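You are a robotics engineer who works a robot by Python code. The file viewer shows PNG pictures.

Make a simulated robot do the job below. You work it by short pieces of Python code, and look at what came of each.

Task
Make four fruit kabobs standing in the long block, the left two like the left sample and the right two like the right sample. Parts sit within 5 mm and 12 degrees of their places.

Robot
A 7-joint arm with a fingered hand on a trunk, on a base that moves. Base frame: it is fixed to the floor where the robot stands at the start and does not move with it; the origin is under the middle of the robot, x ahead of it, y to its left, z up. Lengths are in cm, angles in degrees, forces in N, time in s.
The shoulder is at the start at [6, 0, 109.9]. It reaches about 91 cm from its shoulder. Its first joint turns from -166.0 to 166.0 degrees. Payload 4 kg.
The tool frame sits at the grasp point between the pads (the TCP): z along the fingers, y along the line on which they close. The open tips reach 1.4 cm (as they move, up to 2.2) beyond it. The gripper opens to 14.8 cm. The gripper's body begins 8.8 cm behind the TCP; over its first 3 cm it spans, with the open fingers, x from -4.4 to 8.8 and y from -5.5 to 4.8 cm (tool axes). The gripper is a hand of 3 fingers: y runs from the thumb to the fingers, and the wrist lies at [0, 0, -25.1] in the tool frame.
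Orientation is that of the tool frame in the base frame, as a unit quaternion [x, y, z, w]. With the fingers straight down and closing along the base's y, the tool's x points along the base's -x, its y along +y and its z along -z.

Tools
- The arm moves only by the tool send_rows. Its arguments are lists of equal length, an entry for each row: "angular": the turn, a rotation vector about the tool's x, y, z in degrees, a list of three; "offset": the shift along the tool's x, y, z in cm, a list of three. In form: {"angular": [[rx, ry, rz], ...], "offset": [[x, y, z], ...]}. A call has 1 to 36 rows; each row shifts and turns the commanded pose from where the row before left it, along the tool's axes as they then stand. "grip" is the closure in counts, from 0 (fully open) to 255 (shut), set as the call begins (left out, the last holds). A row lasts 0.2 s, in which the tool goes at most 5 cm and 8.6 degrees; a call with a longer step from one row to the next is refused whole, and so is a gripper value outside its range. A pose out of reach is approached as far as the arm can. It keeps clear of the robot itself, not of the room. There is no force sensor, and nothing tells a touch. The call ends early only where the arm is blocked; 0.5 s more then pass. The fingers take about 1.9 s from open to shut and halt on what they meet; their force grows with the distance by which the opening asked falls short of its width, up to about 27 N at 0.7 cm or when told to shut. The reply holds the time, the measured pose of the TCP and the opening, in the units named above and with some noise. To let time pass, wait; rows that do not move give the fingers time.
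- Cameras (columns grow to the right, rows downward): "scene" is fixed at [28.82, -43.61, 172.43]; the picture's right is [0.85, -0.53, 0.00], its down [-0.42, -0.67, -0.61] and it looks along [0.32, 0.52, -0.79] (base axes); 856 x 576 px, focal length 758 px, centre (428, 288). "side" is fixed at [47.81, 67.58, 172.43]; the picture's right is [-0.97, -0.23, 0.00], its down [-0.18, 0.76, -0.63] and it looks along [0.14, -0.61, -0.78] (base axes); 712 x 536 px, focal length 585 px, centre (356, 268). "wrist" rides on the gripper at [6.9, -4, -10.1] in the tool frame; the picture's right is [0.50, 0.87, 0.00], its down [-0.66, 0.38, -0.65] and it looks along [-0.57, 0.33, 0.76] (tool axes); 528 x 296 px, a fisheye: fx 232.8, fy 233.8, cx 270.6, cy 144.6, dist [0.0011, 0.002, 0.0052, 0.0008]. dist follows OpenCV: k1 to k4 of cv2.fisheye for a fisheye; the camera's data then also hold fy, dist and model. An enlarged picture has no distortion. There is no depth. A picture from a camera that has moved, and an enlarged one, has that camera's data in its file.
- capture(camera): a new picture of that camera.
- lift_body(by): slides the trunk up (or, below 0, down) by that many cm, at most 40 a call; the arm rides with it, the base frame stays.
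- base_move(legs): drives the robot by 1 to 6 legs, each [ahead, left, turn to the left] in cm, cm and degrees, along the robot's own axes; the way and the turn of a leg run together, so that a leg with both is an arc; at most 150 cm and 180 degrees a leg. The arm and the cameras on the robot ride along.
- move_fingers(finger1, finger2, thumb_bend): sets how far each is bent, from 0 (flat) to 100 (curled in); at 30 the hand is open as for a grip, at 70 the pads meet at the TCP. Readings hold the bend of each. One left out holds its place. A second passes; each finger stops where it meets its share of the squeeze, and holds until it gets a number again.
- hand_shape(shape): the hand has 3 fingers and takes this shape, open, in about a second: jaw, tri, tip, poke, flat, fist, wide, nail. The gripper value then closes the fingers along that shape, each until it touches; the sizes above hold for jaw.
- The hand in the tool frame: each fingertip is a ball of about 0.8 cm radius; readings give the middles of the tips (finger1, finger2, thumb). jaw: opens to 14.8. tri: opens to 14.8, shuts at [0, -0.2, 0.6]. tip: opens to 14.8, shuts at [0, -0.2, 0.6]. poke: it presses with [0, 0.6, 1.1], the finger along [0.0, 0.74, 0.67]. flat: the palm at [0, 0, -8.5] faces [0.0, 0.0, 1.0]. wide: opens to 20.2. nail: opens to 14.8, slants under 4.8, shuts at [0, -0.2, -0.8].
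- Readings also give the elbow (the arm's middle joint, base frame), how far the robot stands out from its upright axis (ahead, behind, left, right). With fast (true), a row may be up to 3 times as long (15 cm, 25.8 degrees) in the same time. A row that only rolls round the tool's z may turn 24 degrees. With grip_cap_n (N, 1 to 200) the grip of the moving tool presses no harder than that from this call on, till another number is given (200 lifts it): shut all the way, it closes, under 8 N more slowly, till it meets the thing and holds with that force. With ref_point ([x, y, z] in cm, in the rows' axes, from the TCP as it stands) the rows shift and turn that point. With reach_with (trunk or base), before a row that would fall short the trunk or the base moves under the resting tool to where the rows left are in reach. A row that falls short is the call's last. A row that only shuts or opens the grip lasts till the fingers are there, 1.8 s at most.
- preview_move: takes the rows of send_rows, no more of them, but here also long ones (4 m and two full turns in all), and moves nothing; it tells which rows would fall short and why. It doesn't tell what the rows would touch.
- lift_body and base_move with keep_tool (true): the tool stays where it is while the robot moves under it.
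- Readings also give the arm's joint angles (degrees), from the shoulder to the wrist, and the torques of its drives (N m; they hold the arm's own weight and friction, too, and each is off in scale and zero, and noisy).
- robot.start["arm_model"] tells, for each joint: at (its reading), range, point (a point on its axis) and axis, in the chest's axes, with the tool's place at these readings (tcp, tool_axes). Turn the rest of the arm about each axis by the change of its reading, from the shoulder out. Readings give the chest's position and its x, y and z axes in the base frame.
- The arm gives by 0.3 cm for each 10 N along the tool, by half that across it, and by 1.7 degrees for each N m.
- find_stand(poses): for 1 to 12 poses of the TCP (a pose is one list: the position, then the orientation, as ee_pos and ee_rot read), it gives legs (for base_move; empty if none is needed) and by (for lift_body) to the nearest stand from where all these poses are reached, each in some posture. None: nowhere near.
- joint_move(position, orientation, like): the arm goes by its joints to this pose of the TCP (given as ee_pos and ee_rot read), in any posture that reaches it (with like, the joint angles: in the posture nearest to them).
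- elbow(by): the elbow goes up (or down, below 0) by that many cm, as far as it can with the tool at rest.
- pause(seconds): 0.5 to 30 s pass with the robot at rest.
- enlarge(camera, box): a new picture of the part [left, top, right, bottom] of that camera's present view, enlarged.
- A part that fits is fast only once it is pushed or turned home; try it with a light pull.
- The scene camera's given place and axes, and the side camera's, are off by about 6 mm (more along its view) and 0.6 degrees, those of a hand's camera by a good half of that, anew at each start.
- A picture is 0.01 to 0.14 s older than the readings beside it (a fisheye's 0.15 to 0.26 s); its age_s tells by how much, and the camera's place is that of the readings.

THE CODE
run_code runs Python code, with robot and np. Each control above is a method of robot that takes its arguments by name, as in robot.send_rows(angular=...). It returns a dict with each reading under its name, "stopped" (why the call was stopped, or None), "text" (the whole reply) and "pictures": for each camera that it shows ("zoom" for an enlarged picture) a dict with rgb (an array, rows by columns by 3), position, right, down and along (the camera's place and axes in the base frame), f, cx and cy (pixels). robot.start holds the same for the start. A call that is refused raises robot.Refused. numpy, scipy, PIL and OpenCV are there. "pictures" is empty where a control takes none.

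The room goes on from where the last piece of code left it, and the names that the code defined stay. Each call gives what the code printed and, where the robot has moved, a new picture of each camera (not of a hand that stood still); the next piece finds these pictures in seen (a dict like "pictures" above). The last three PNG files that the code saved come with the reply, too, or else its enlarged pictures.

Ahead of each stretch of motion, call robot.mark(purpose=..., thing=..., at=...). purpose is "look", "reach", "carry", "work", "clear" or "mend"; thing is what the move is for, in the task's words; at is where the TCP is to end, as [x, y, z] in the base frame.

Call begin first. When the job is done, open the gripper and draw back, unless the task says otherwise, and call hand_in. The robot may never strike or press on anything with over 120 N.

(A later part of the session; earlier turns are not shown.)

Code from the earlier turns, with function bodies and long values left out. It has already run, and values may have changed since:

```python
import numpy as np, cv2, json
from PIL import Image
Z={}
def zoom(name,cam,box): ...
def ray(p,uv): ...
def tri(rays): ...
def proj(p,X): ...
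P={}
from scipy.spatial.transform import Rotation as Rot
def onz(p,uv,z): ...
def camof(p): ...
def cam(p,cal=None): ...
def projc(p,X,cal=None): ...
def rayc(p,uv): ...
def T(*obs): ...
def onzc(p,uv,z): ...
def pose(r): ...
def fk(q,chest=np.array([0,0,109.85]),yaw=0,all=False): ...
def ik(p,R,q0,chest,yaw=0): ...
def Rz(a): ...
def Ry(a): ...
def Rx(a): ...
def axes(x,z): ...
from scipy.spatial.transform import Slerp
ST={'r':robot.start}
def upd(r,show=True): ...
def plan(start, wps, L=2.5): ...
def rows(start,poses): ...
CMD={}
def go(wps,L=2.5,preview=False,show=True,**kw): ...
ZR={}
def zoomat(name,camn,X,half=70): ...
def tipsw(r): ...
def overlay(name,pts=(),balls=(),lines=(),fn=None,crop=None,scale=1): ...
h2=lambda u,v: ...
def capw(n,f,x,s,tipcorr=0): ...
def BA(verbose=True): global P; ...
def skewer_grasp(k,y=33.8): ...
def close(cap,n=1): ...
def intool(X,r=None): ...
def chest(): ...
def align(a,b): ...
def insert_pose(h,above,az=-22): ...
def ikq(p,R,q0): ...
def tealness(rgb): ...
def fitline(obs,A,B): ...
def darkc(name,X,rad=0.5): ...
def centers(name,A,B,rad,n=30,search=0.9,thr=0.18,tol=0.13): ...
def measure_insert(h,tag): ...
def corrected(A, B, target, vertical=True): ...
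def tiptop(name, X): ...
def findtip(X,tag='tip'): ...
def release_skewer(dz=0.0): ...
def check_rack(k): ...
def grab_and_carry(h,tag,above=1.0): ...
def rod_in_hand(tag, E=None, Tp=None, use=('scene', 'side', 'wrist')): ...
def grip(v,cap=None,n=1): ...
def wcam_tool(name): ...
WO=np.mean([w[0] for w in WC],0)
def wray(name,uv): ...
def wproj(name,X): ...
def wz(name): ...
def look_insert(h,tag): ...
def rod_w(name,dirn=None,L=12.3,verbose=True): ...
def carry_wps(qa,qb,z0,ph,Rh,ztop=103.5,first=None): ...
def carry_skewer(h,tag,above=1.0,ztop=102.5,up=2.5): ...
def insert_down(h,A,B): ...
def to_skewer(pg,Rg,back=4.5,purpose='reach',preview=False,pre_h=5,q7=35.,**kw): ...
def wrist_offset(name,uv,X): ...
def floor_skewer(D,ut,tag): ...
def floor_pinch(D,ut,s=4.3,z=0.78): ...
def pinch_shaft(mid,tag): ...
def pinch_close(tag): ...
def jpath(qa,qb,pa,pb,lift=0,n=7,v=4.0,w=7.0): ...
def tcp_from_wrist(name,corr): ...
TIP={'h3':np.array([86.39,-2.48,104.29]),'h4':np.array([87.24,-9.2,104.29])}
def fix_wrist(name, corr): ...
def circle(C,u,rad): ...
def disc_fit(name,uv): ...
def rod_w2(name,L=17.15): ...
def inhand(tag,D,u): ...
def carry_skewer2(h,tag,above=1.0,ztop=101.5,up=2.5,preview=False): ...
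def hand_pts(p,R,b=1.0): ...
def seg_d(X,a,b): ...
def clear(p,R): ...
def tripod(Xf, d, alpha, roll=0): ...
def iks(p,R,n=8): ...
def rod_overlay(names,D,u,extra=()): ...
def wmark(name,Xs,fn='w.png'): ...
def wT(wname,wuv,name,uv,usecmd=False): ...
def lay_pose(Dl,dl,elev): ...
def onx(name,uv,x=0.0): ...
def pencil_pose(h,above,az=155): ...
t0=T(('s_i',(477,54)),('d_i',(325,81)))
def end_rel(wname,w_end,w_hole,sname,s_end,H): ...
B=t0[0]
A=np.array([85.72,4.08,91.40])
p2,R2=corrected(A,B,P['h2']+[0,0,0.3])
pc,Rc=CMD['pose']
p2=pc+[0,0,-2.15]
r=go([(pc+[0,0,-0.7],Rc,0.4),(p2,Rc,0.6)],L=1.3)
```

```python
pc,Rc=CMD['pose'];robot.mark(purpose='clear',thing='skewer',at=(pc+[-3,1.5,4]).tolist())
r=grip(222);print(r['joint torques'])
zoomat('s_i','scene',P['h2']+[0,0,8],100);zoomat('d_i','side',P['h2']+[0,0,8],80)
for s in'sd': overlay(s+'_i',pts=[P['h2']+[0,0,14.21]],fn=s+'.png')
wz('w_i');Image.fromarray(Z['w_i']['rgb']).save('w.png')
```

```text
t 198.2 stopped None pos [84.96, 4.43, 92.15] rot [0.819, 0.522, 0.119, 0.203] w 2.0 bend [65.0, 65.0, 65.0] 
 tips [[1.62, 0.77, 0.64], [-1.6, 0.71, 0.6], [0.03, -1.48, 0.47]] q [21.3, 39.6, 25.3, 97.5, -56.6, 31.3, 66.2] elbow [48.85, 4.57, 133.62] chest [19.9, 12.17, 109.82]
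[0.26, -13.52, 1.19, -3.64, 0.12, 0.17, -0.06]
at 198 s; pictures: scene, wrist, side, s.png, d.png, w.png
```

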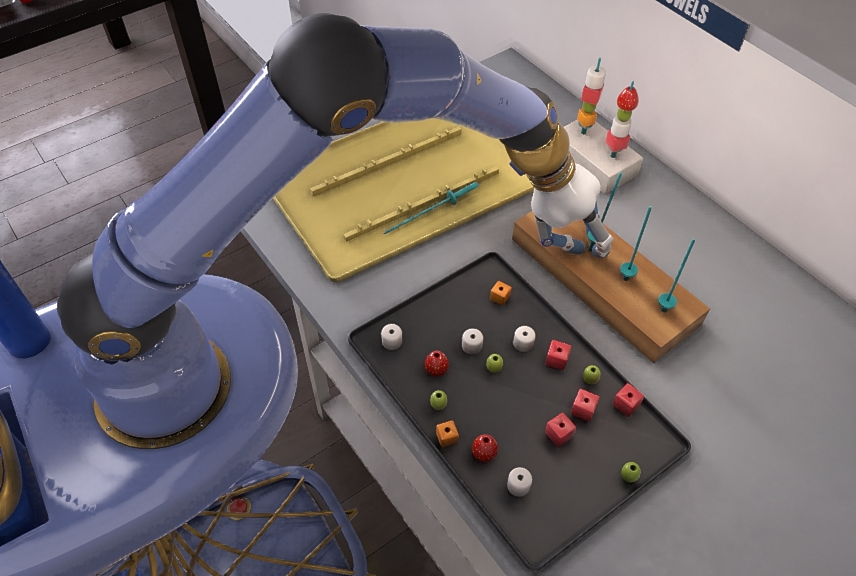

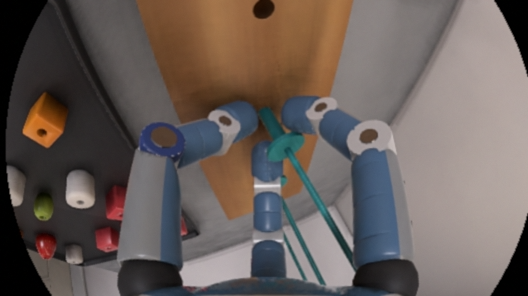

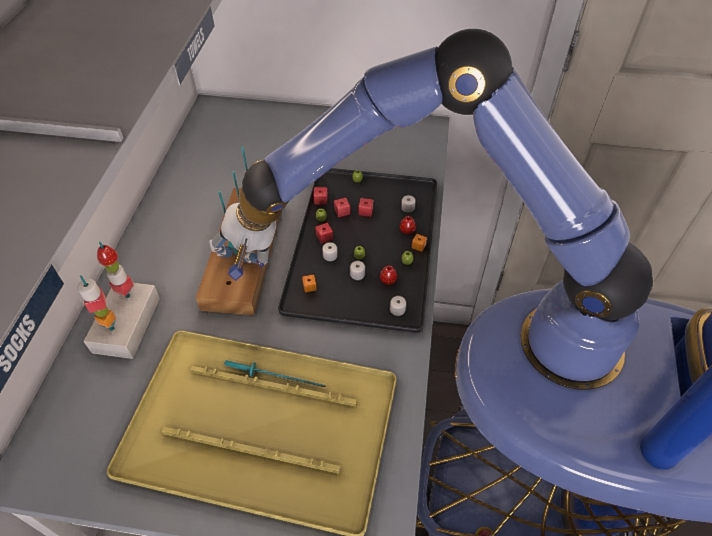

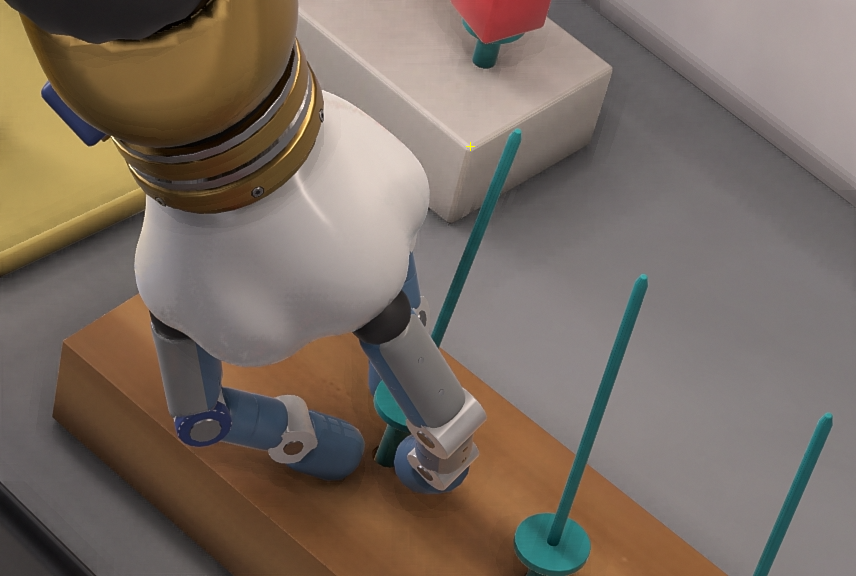

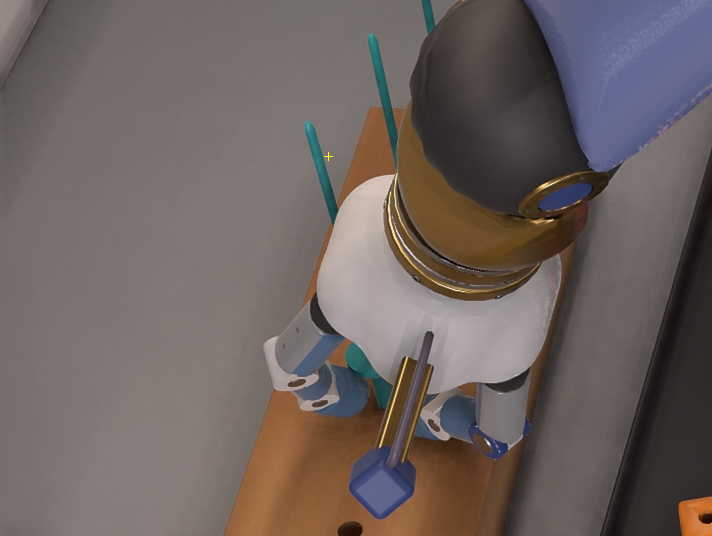

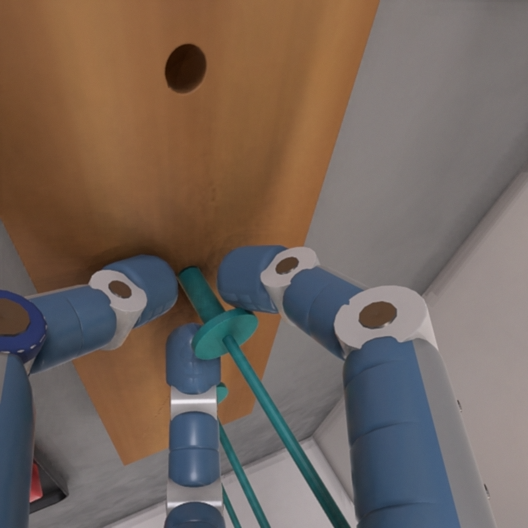

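```python
print(T(('s_i',(517,129)),('d_i',(309,123))))
pc,Rc=CMD['pose']
r=go([(pc+[0,0,0.45],Rc,0.25)],L=1.0,grip=200);r=upd(robot.pause(seconds=0.5));print(r['joint torques'])
zoomat('s_i','scene',P['h2']+[0,0,8],100);zoomat('d_i','side',P['h2']+[0,0,8],80)
for s in'sd': overlay(s+'_i',pts=[P['h2']+[0,0,14.21]],fn=s+'.png')
wz('w_i');Image.fromarray(Z['w_i']['rgb']).save('w.png')
```

```text
(array([ 86.49500431,   3.5405133 , 105.15534402]), [np.float64(0.02101822495506745), np.float64(0.021018224955108352)])
t 199.4 stopped None pos [84.95, 4.45, 92.84] rot [0.82, 0.522, 0.12, 0.203] w 3.64 bend [62.0, 61.0, 59.0] 
 tips [[2.07, 1.21, 0.62], [-2.07, 1.17, 0.6], [0.05, -2.73, 0.46]] q [21.7, 39.2, 25.9, 97.1, -55.8, 32.0, 65.2] elbow [48.63, 4.9, 133.88] chest [19.88, 12.16, 109.81]
 rows 3 err [ 0.1  -0.2   0.43] [-0.18 -0.32 -0.26]
t 200.1 stopped None pos [84.79, 4.56, 92.86] rot [0.82, 0.523, 0.119, 0.202] w 3.09 bend [62.0, 61.0, 61.0] 
 tips [[2.07, 1.21, 0.62], [-2.07, 1.17, 0.6], [0.04, -2.49, 0.68]] q [21.8, 39.1, 26.1, 97.2, -55.6, 32.1, 65.0] elbow [48.28, 4.76, 133.91] chest [19.84, 12.08, 109.76]
[0.84, -11.49, 0.97, -2.95, 0.17, 0.04, -0.04]
at 200 s; pictures: scene, wrist, side, s.png, d.png, w.png
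```

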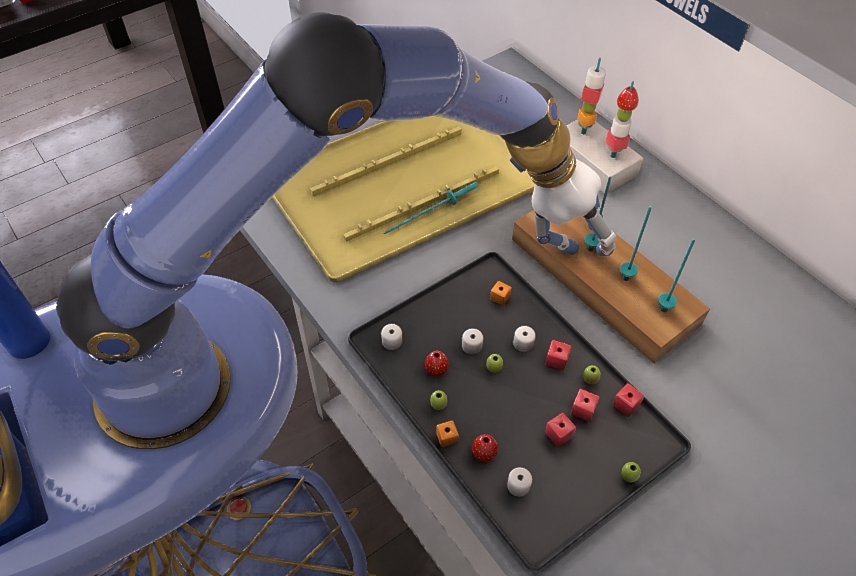

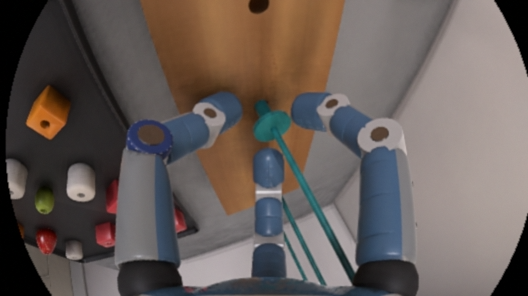

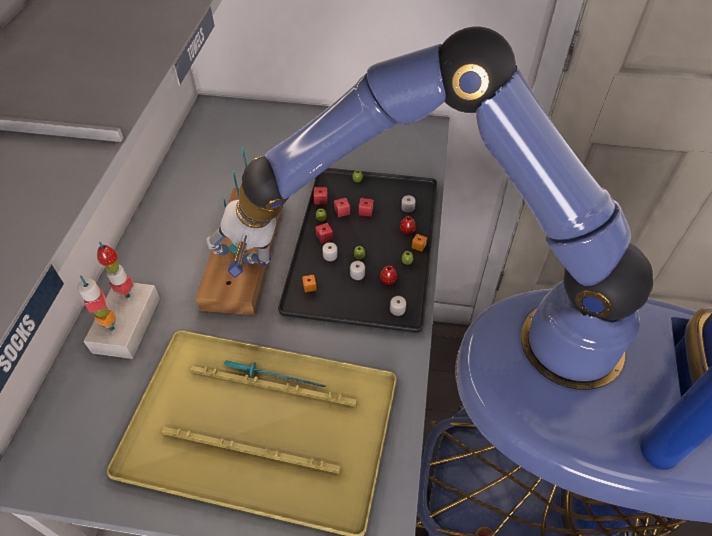

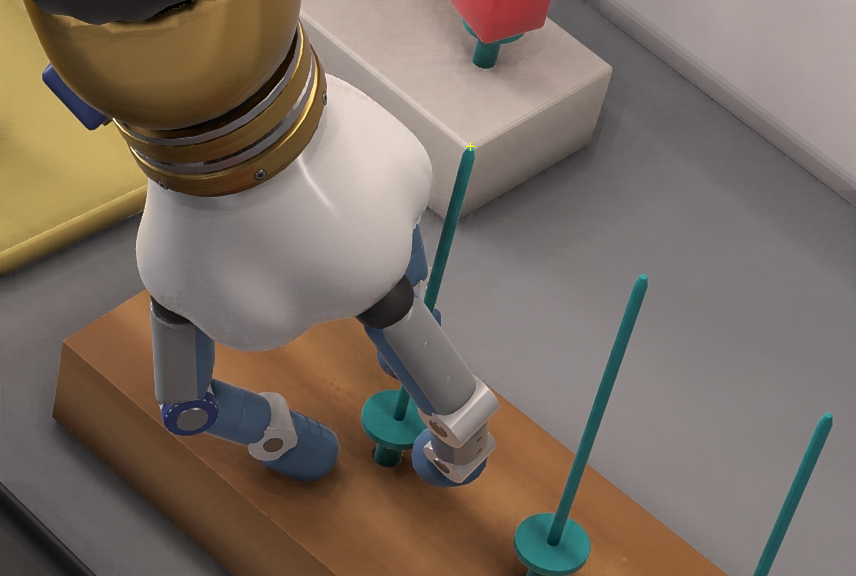

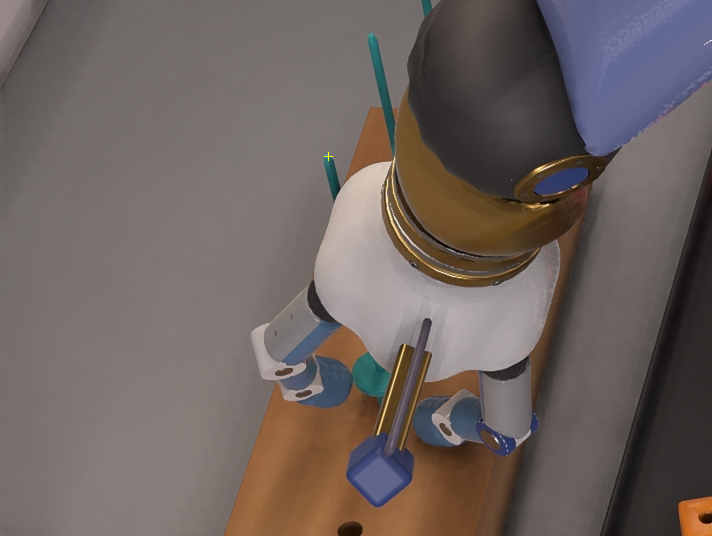

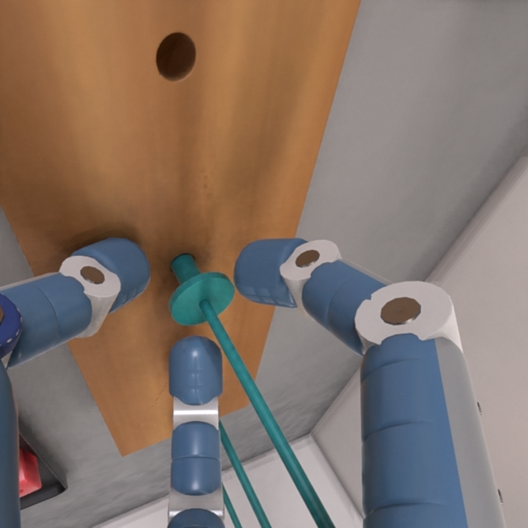

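```python
TIP['h2']=np.array([85.58,4.28,104.29])
D3=np.array([75.6,25.17,87.51]);u3=np.array([63.28,24.98,86.5])-D3;u3/=np.linalg.norm(u3)
D3,u3=floor_skewer(D3,u3,'k3')
R0=axes(-u3,np.array([0,0,-1.])+u3*u3[2]);Rg=Rot.from_rotvec(-u3*np.radians(21)).as_matrix()@R0;print(Rg.round(2))
pg=D3-Rg@np.array([-2.95,-0.36,0.70]);pre=pg-Rg[:,2]*2.2
pc,Rc=CMD['pose'];bk=np.array([np.cos(np.radians(155)),np.sin(np.radians(155)),0])
sl=Slerp([0,1],Rot.from_matrix([Rc,Rg]));print(np.degrees(Rot.from_matrix(Rc.T@Rg).magnitude()))
wps=[(pc+[0,0,1.6]+bk*0.6,Rc,1.5),(pc+[0,0,3.5]+bk*5,Rc,3),(np.array([78,17,97.]),sl(0.6).as_matrix(),4,7.5),(pg-Rg[:,2]*5,Rg,4,7.5),(pre,Rg,1.8)]
poses=go(wps,preview=True,L=2)
for p,R in poses: print(p.round(1),(p-25.1*R[:,2]).round(1),{k:float(v) for k,v in clear(p,R).items()})
```

```text
60 60 disc [75.6  25.18 87.51] tip [63.34 24.98 86.49] 0.003
[[ 1.    0.04  0.07]
 [ 0.02 -0.93  0.36]
 [ 0.08 -0.36 -0.93]]
77.27665441446736
17 rows: every row is in reach
fingertips at the last pose, as now bent (base frame): [[80.6, 22.9, 89.6], [76.4, 22.8, 89.2], [78.3, 26.3, 90.6]]
[84.7  4.7 92.8] [ 74.6   9.8 115.1] {'h3': 3.0, 'h4': 9.2, 'h2': 0.5, 'smp': 13.8, 'z': 90.3}
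[84.   5.  93.7] [ 73.9  10.1 116.1] {'h3': 3.7, 'h4': 9.7, 'h2': 0.6, 'smp': 14.3, 'z': 91.3}
[82.3  5.8 94.9] [ 72.2  10.9 117.3] {'h3': 5.5, 'h4': 11.2, 'h2': 1.8, 'smp': 15.4, 'z': 92.5}
[80.7  7.1 95.8] [ 71.   12.  118.4] {'h3': 7.6, 'h4': 13.2, 'h2': 3.5, 'smp': 16.3, 'z': 93.3}
[79.9  8.7 96.1] [ 71.3  12.8 119.3] {'h3': 9.3, 'h4': 14.9, 'h2': 4.9, 'smp': 16.3, 'z': 93.8}
[79.5 10.3 96.3] [ 72.1  13.5 120.1] {'h3': 10.8, 'h4': 16.5, 'h2': 6.1, 'smp': 15.9, 'z': 94.1}
[79.2 11.9 96.5] [ 72.9  13.9 120.7] {'h3': 12.3, 'h4': 18.1, 'h2': 7.4, 'smp': 15.7, 'z': 94.4}
[78.8 13.5 96.6] [ 73.6  14.3 121.2] {'h3': 13.9, 'h4': 19.8, 'h2': 8.4, 'smp': 15.6, 'z': 94.7}
[78.4 15.1 96.8] [ 74.2  14.5 121.5] {'h3': 15.2, 'h4': 21.6, 'h2': 9.2, 'smp': 15.6, 'z': 95.0}
[78.1 16.7 96.8] [ 74.7  14.6 121.5] {'h3': 16.0, 'h4': 22.5, 'h2': 9.9, 'smp': 15.6, 'z': 94.9}
[78.  18.2 96.2] [ 75.2  14.5 120.9] {'h3': 16.7, 'h4': 23.1, 'h2': 10.4, 'smp': 15.2, 'z': 94.2}
[78.1 19.5 95.2] [ 75.8  14.3 119.7] {'h3': 17.0, 'h4': 23.5, 'h2': 10.8, 'smp': 14.1, 'z': 93.2}
[78.1 20.9 94.3] [ 76.1  14.1 118.3] {'h3': 17.3, 'h4': 23.8, 'h2': 11.0, 'smp': 13.2, 'z': 92.2}
[78.1 22.2 93.2] [ 76.3  14.  116.9] {'h3': 17.6, 'h4': 24.1, 'h2': 11.3, 'smp': 12.5, 'z': 91.2}
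[78.2 23.2 91.9] [ 76.4  14.2 115.3] {'h3': 17.8, 'h4': 23.9, 'h2': 11.7, 'smp': 12.1, 'z': 89.8}
[78.3 23.7 90.7] [ 76.5  14.7 114.1] {'h3': 17.8, 'h4': 23.9, 'h2': 11.8, 'smp': 11.9, 'z': 88.7}
[78.3 23.9 90.3] [ 76.6  14.8 113.7] {'h3': 17.8, 'h4': 23.9, 'h2': 11.8, 'smp': 11.9, 'z': 88.3}
at 200 s; pictures: scene, wrist, side, 550_zoom.png, 551_zoom.png
```

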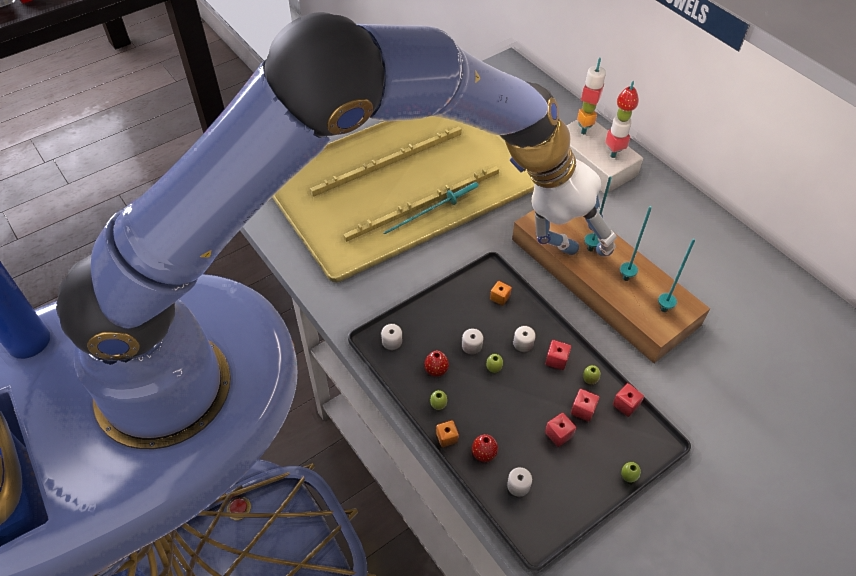

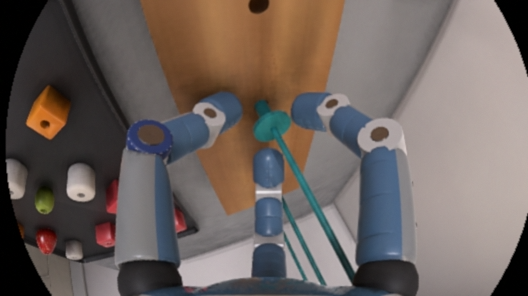

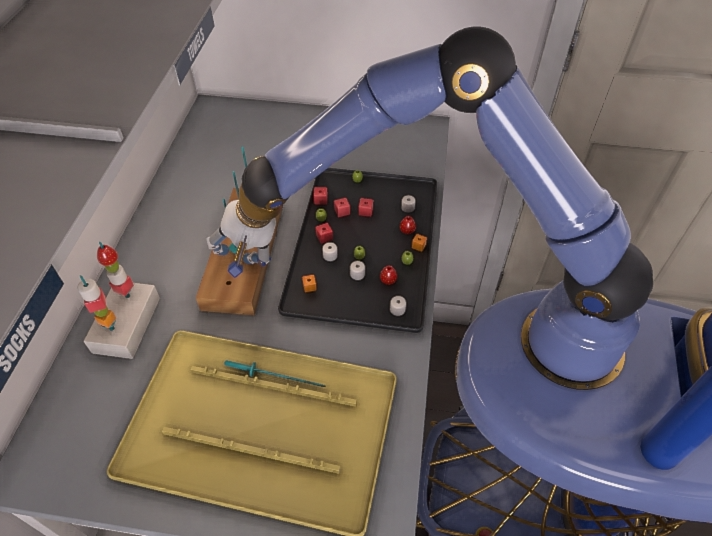

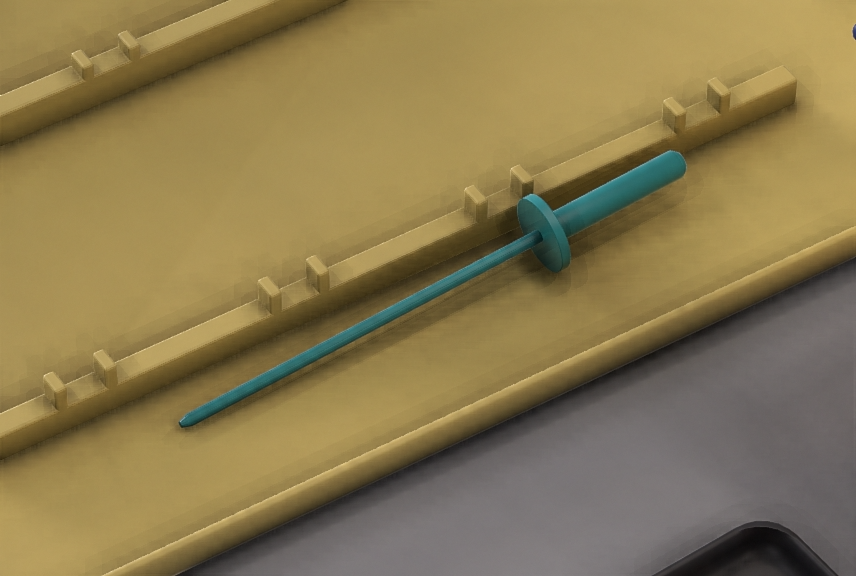

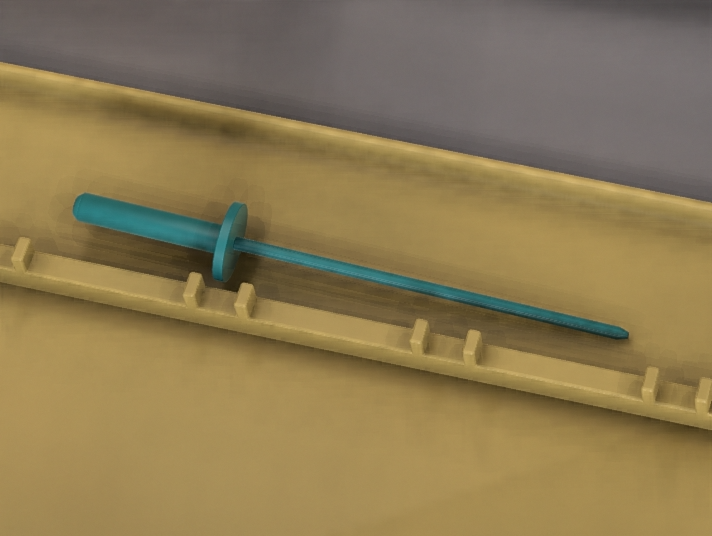

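```python
robot.mark(purpose='reach',thing='skewer',at=pg.tolist())
r=go(wps,L=2,grip=218)
wmark(wz('w_k'),(D3,D3-4.8*u3,D3+5*u3))
zoomat('s_k','scene',pg,45);zoomat('d_k','side',pg,40)
for s in'sd': overlay(s+'_k',balls=[(x,0.8) for x in tipsw(r)] if False else (),fn=s+'.png')
print(findtip(TIP['h2']))
```

```text
t 204.3 stopped None pos [78.37, 23.68, 90.36] rot [0.982, 0.016, 0.037, -0.183] w 2.13 bend [64.0, 64.0, 64.0] 
 tips [[1.63, 0.92, 0.65], [-1.57, 0.93, 0.53], [-0.01, -1.8, 0.57]] q [22.7, 46.7, 37.5, 92.4, -8.1, 42.1, 97.5] elbow [51.05, 3.75, 130.76] chest [19.9, 12.0, 109.78]
 rows 17 err [ 0.02 -0.17  0.04] [0.07 0.25 0.1 ]
(array([ 83.48471959,   1.86949089, 107.99012255]), [np.float64(0.7846473624776961), np.float64(0.7846473624777147)])
at 204 s; pictures: scene, wrist, side, w.png, s.png, d.png
```

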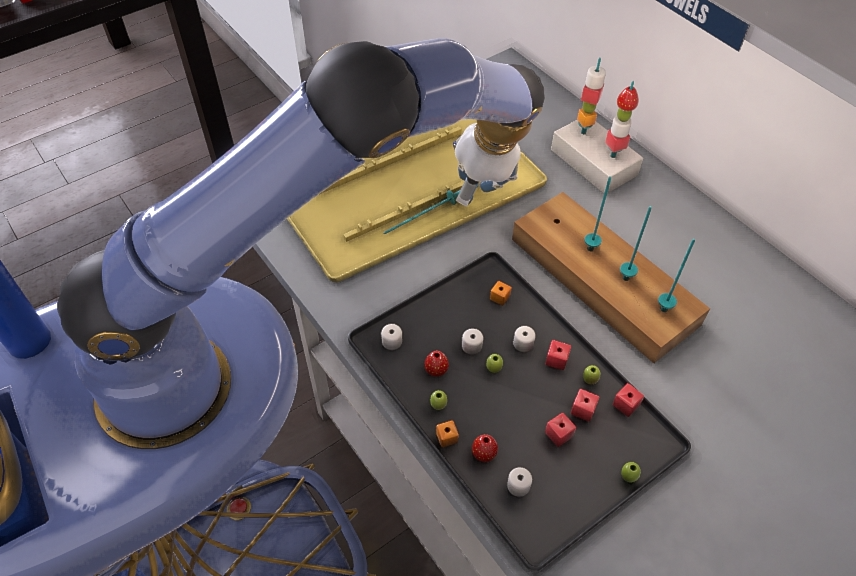

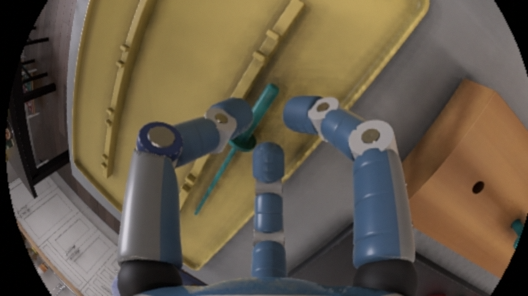

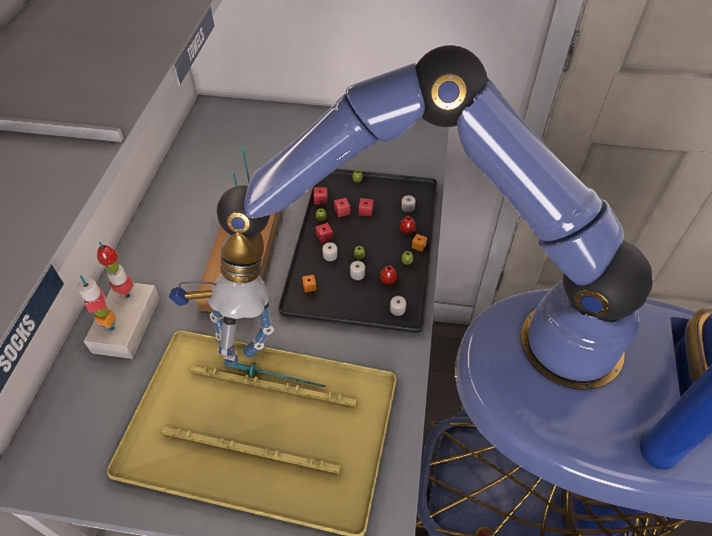

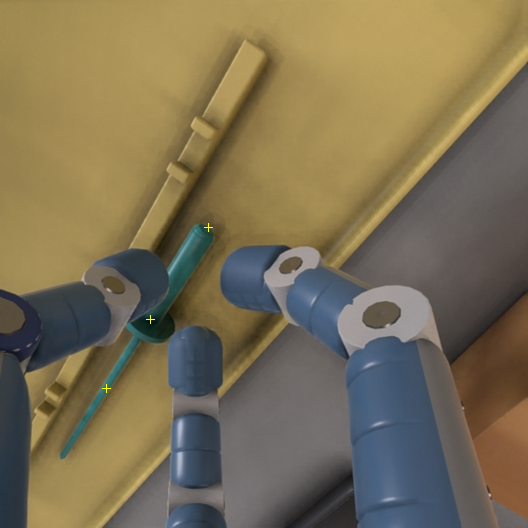

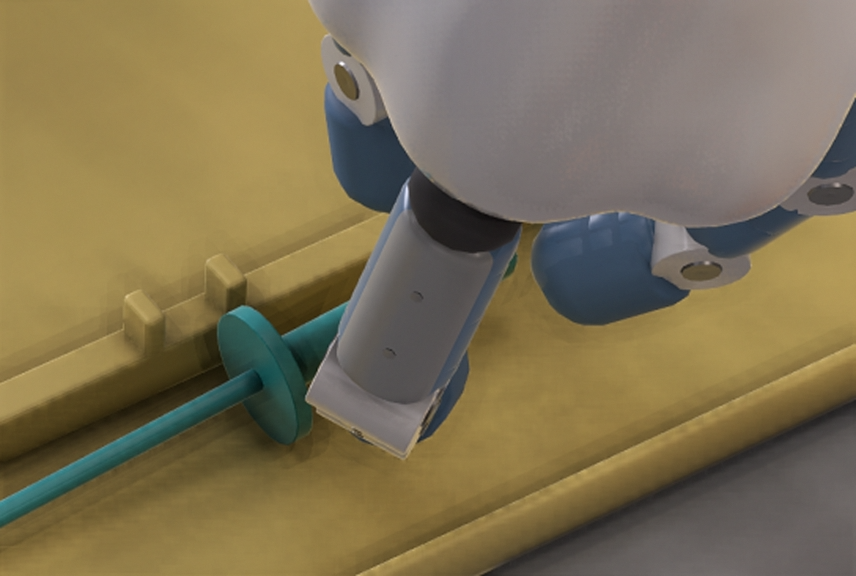

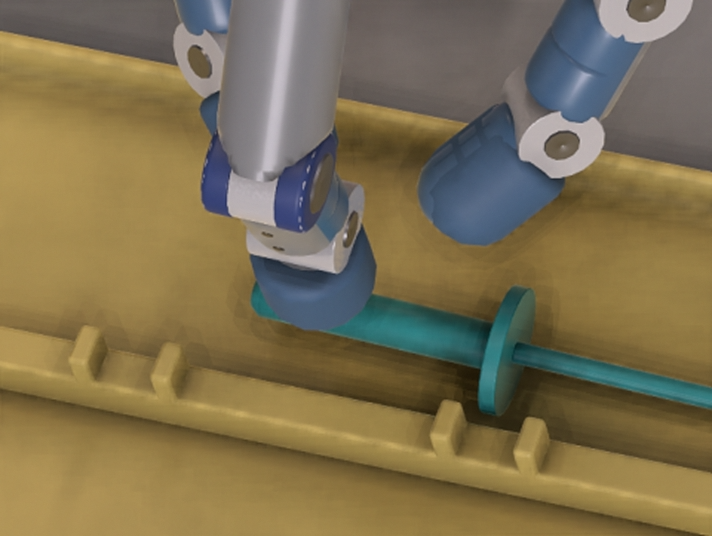

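```python
pg2=pg+Rg@np.array([-0.05,-0.12,0.0])
r=go([(pg2,Rg,0.9)],L=1.4);print(r['joint torques'])
wmark(wz('w_k1'),(D3,D3-4.8*u3,D3+5*u3),'w0.png')
print(intool(D3).round(2))
r=upd(robot.move_fingers(finger1=66.5,finger2=66.5,thumb_bend=70));r=upd(robot.pause(seconds=0.5))
wmark(wz('w_k2'),(D3,D3-4.8*u3,D3+5*u3))
zoomat('d_k','side',pg,40);overlay('d_k',fn='d.png')
```

```text
t 205.3 stopped None pos [78.5, 24.69, 88.39] rot [0.982, 0.017, 0.037, -0.183] w 2.13 bend [64.0, 64.0, 64.0] 
 tips [[1.63, 0.92, 0.65], [-1.57, 0.88, 0.58], [-0.01, -1.8, 0.57]] q [20.8, 48.8, 36.2, 92.0, -8.6, 39.9, 97.9] elbow [52.1, 4.55, 129.92] chest [19.89, 11.99, 109.78]
 rows 4 err [ 0.05 -0.06  0.08] [0.06 0.23 0.22]
[-0.23, -14.96, 2.58, -4.49, 0.18, -0.17, -0.04]
[-2.95 -0.28  0.8 ]
t 206.5 stopped None pos [78.52, 24.71, 88.37] rot [0.982, 0.016, 0.039, -0.183] w 1.14 bend [65.0, 66.0, 68.0] 
 tips [[1.37, 0.94, 0.59], [-1.46, 0.82, 0.59], [0.07, -1.43, 0.76]] q [20.8, 48.8, 36.2, 92.1, -8.6, 39.8, 97.9] elbow [52.1, 4.55, 129.92] chest [19.91, 12.0, 109.78]
t 207.0 stopped None pos [78.52, 24.66, 88.39] rot [0.982, 0.016, 0.039, -0.183] w 1.02 bend [66.0, 66.0, 69.0] 
 tips [[1.36, 0.86, 0.57], [-1.28, 0.85, 0.65], [-0.03, -1.45, 0.84]] q [20.8, 48.8, 36.2, 92.1, -8.6, 39.8, 97.9] elbow [52.1, 4.55, 129.92] chest [19.9, 11.99, 109.78]
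at 207 s; pictures: scene, wrist, side, w0.png, w.png, d.png
```

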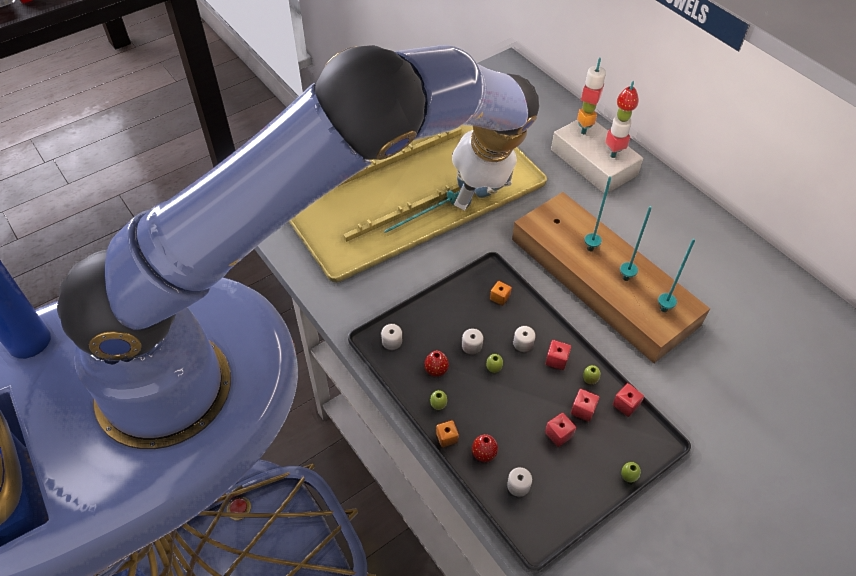

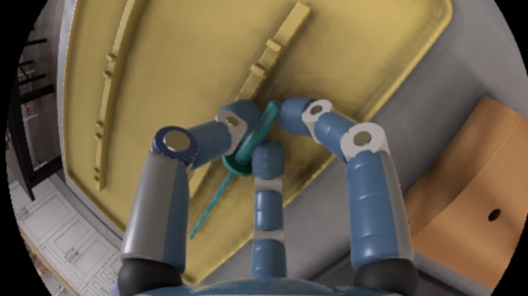

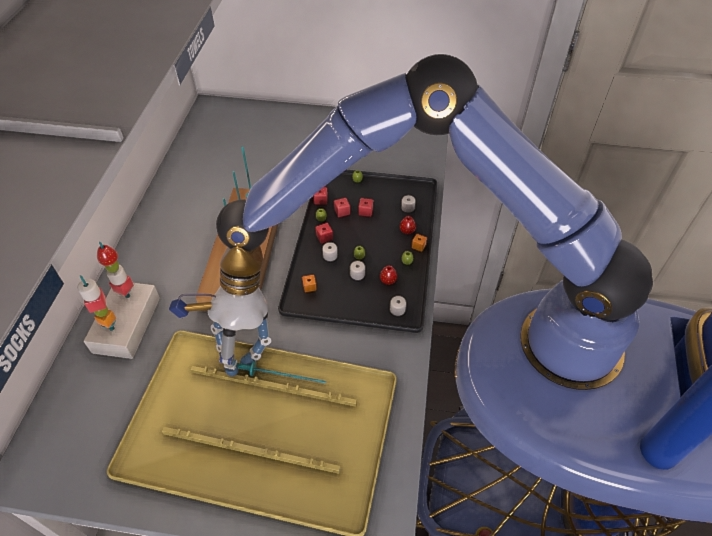

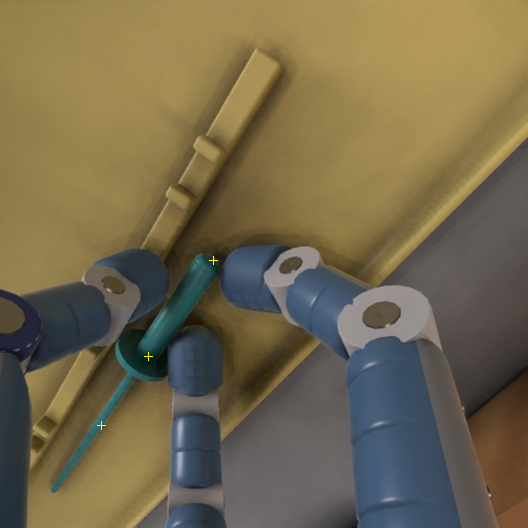

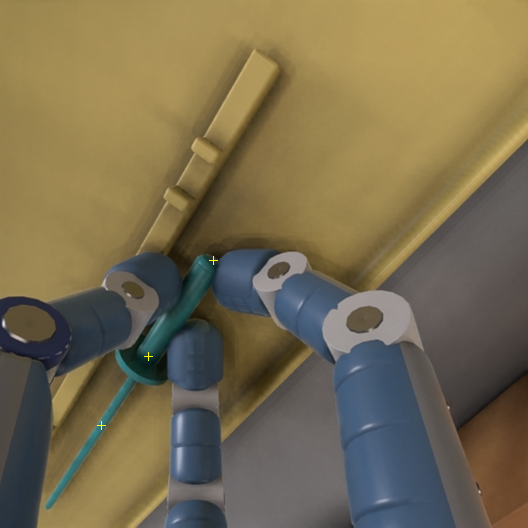

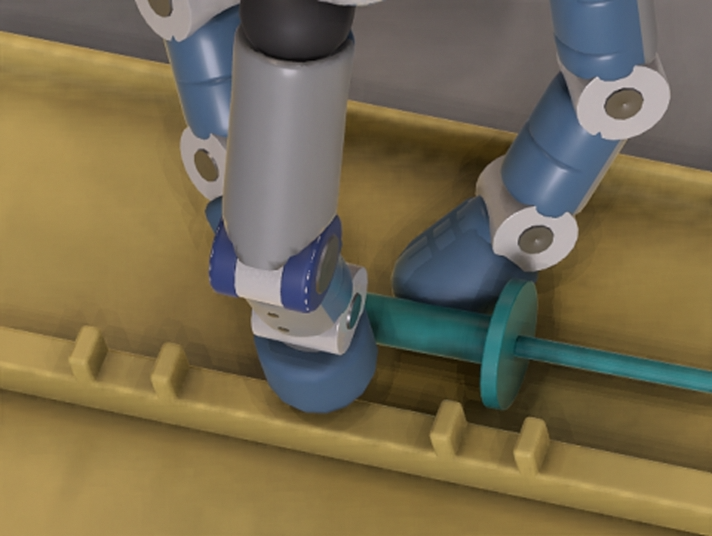

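```python
pc,Rc=CMD['pose'];p2=pc+[0,-0.3,2.6]
robot.mark(purpose='carry',thing='skewer',at=p2.tolist())
r=go([(p2,Rc,1.1)],L=1.5)
A9,u9=floor_skewer(D3+[0,-0.3,2.6],u3,'k4');a,b=intool(A9),intool(A9+12.3*u9);print(a.round(2),b.round(2))
wz('w_k3');Image.fromarray(Z['w_k3']['rgb']).save('w.png')
for s in'sd': overlay(s+'_k4',pts=[A9,A9+12.3*u9],fn=s+'.png')
```

```text
t 208.2 stopped None pos [78.65, 24.49, 91.06] rot [0.982, 0.016, 0.039, -0.183] w 1.02 bend [66.0, 66.0, 69.0] 
 tips [[1.42, 0.67, 0.64], [-1.28, 0.85, 0.65], [-0.03, -1.45, 0.84]] q [21.6, 46.0, 37.0, 91.8, -7.3, 42.7, 97.7] elbow [51.05, 4.71, 131.23] chest [19.9, 12.01, 109.78]
 rows 4 err [0.2  0.04 0.15] [0.07 0.03 0.06]
40 41 disc [75.6  24.82 90.11] tip [63.31 24.2  89.57] 0.002
[-3.11 -0.11  0.79] [-15.39   0.1    0.2 ]
at 208 s; pictures: scene, wrist, side, w.png, s.png, d.png
```

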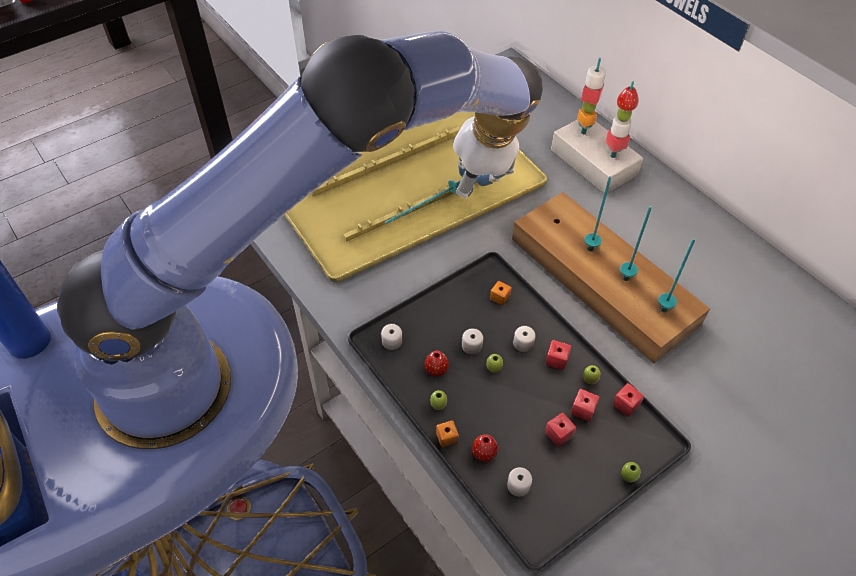

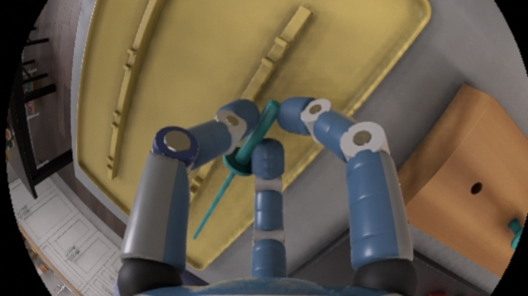

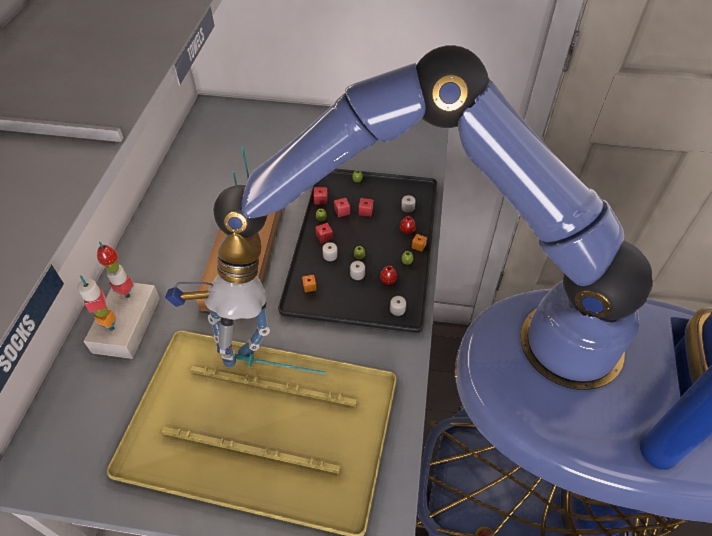

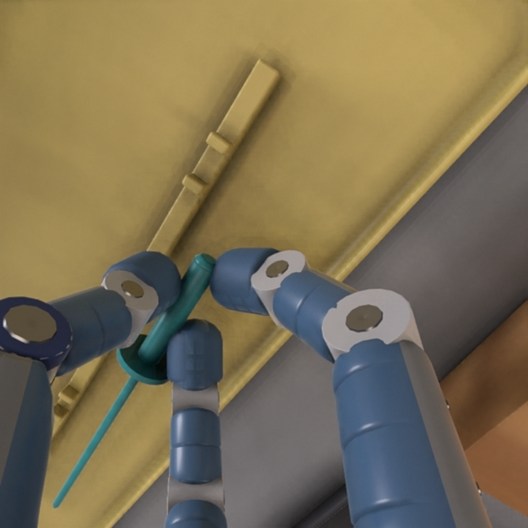

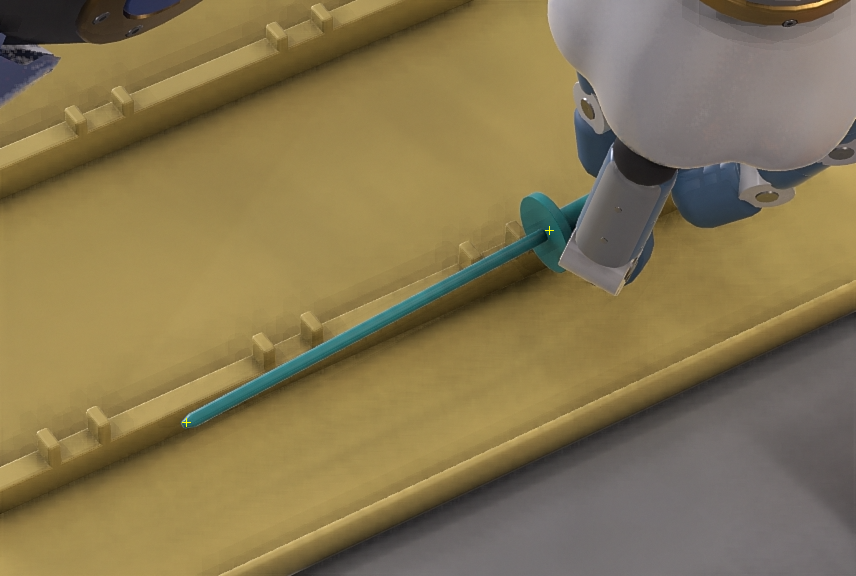

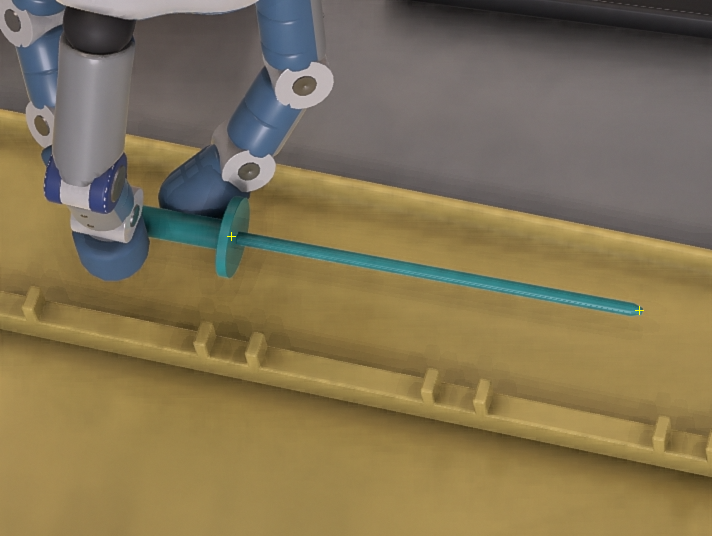

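```python
pc,Rc=CMD['pose'];aT=Rc.T@(A9-pc);uT=Rc.T@u9;print(aT,uT)
Dl=np.array([75.17,30.5,87.5]);dl=np.array([0,-1,0.028]);dl/=np.linalg.norm(dl)
Rl=axes(-dl,np.array([0,0,-1.])+dl*dl[2]);Rl=align(Rl@uT,dl)@Rl;pl=Dl-Rl@aT
sl=Slerp([0,1],Rot.from_matrix([Rc,Rl]))
wps=[((pc+pl)/2+[0,0,2.2],sl(0.5).as_matrix(),3,7),(pl+[0,0,2.4],Rl,3,7),(pl+[0,0,1.3],Rl,1.0)]
poses=plan(CMD['pose'],wps,2.5)
for p,R in poses: print(p.round(1),(p+R@aT).round(1),(p+R@(aT+12.3*uT)).round(1))
robot.mark(purpose='carry',thing='skewer',at=pl.tolist())
r=go(wps)
zoomat('s_k5','scene',Dl+[0,-3,1],60);zoomat('d_k5','side',Dl+[0,-3,1],55)
for s in'sd': overlay(s+'_k5',pts=[Dl+[0,0,1.3],Dl+[0,0,1.3]+dl*3.4,Dl+[0,0,1.3]+12.3*dl],fn=s+'.png')
wmark(wz('w_k5'),(Dl+[0,0,1.3],Dl+[0,0,1.3]+dl*3.4,Dl+[0,0,1.3]+12.3*dl))
```

```text
[-2.9        -0.18572152  0.67782467] [-0.99863828  0.01808706 -0.04893308]
[78.4 24.6 90.9] [75.5 24.9 90.1] [63.3 24.  89.5]
[78.3 25.  91. ] [75.4 25.1 90.2] [63.3 23.4 89.5]
[78.1 25.6 91.1] [75.2 25.4 90.2] [63.3 22.4 89.4]
[77.8 26.3 91.3] [75.1 25.7 90.3] [63.6 21.4 89.4]
[77.6 26.9 91.4] [74.9 26.1 90.4] [64.  20.4 89.4]
[77.4 27.6 91.5] [74.8 26.4 90.5] [64.7 19.6 89.5]
[77.1 28.3 91.6] [74.8 26.8 90.6] [65.5 18.8 89.6]
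[76.9 29.  91.7] [74.7 27.2 90.7] [66.4 18.2 89.7]
[76.7 29.6 91.6] [74.8 27.6 90.6] [67.5 17.7 89.7]
[76.5 30.3 91.4] [74.8 28.  90.5] [68.7 17.4 89.7]
[76.2 31.  91.2] [74.8 28.5 90.3] [70.  17.2 89.7]
[76.  31.7 91.1] [74.9 29.  90.2] [71.4 17.2 89.8]
[75.8 32.3 90.9] [75.  29.6 90.1] [72.9 17.5 90. ]
[75.6 32.9 90.6] [75.1 30.1 89.9] [74.2 17.8 90. ]
[75.4 33.3 90.2] [75.2 30.4 89.4] [74.9 18.1 89.7]
[75.4 33.4 89.7] [75.2 30.5 89. ] [75.2 18.2 89.3]
[75.4 33.4 89.5] [75.2 30.5 88.8] [75.2 18.2 89.1]
t 212.0 stopped None pos [75.42, 33.29, 89.51] rot [0.714, 0.701, 0.007, -0.003] w 1.02 bend [66.0, 66.0, 69.0] 
 tips [[1.42, 0.67, 0.64], [-1.28, 0.85, 0.65], [-0.03, -1.45, 0.84]] q [5.0, 52.5, 44.7, 84.2, -39.7, 59.1, 49.8] elbow [54.47, 11.98, 128.44] chest [19.88, 12.05, 109.96]
 rows 17 err [ 0.01 -0.09 -0.03] [-0.39 -0.31 -0.02]
at 212 s; pictures: scene, wrist, side, s.png, d.png, w.png
```

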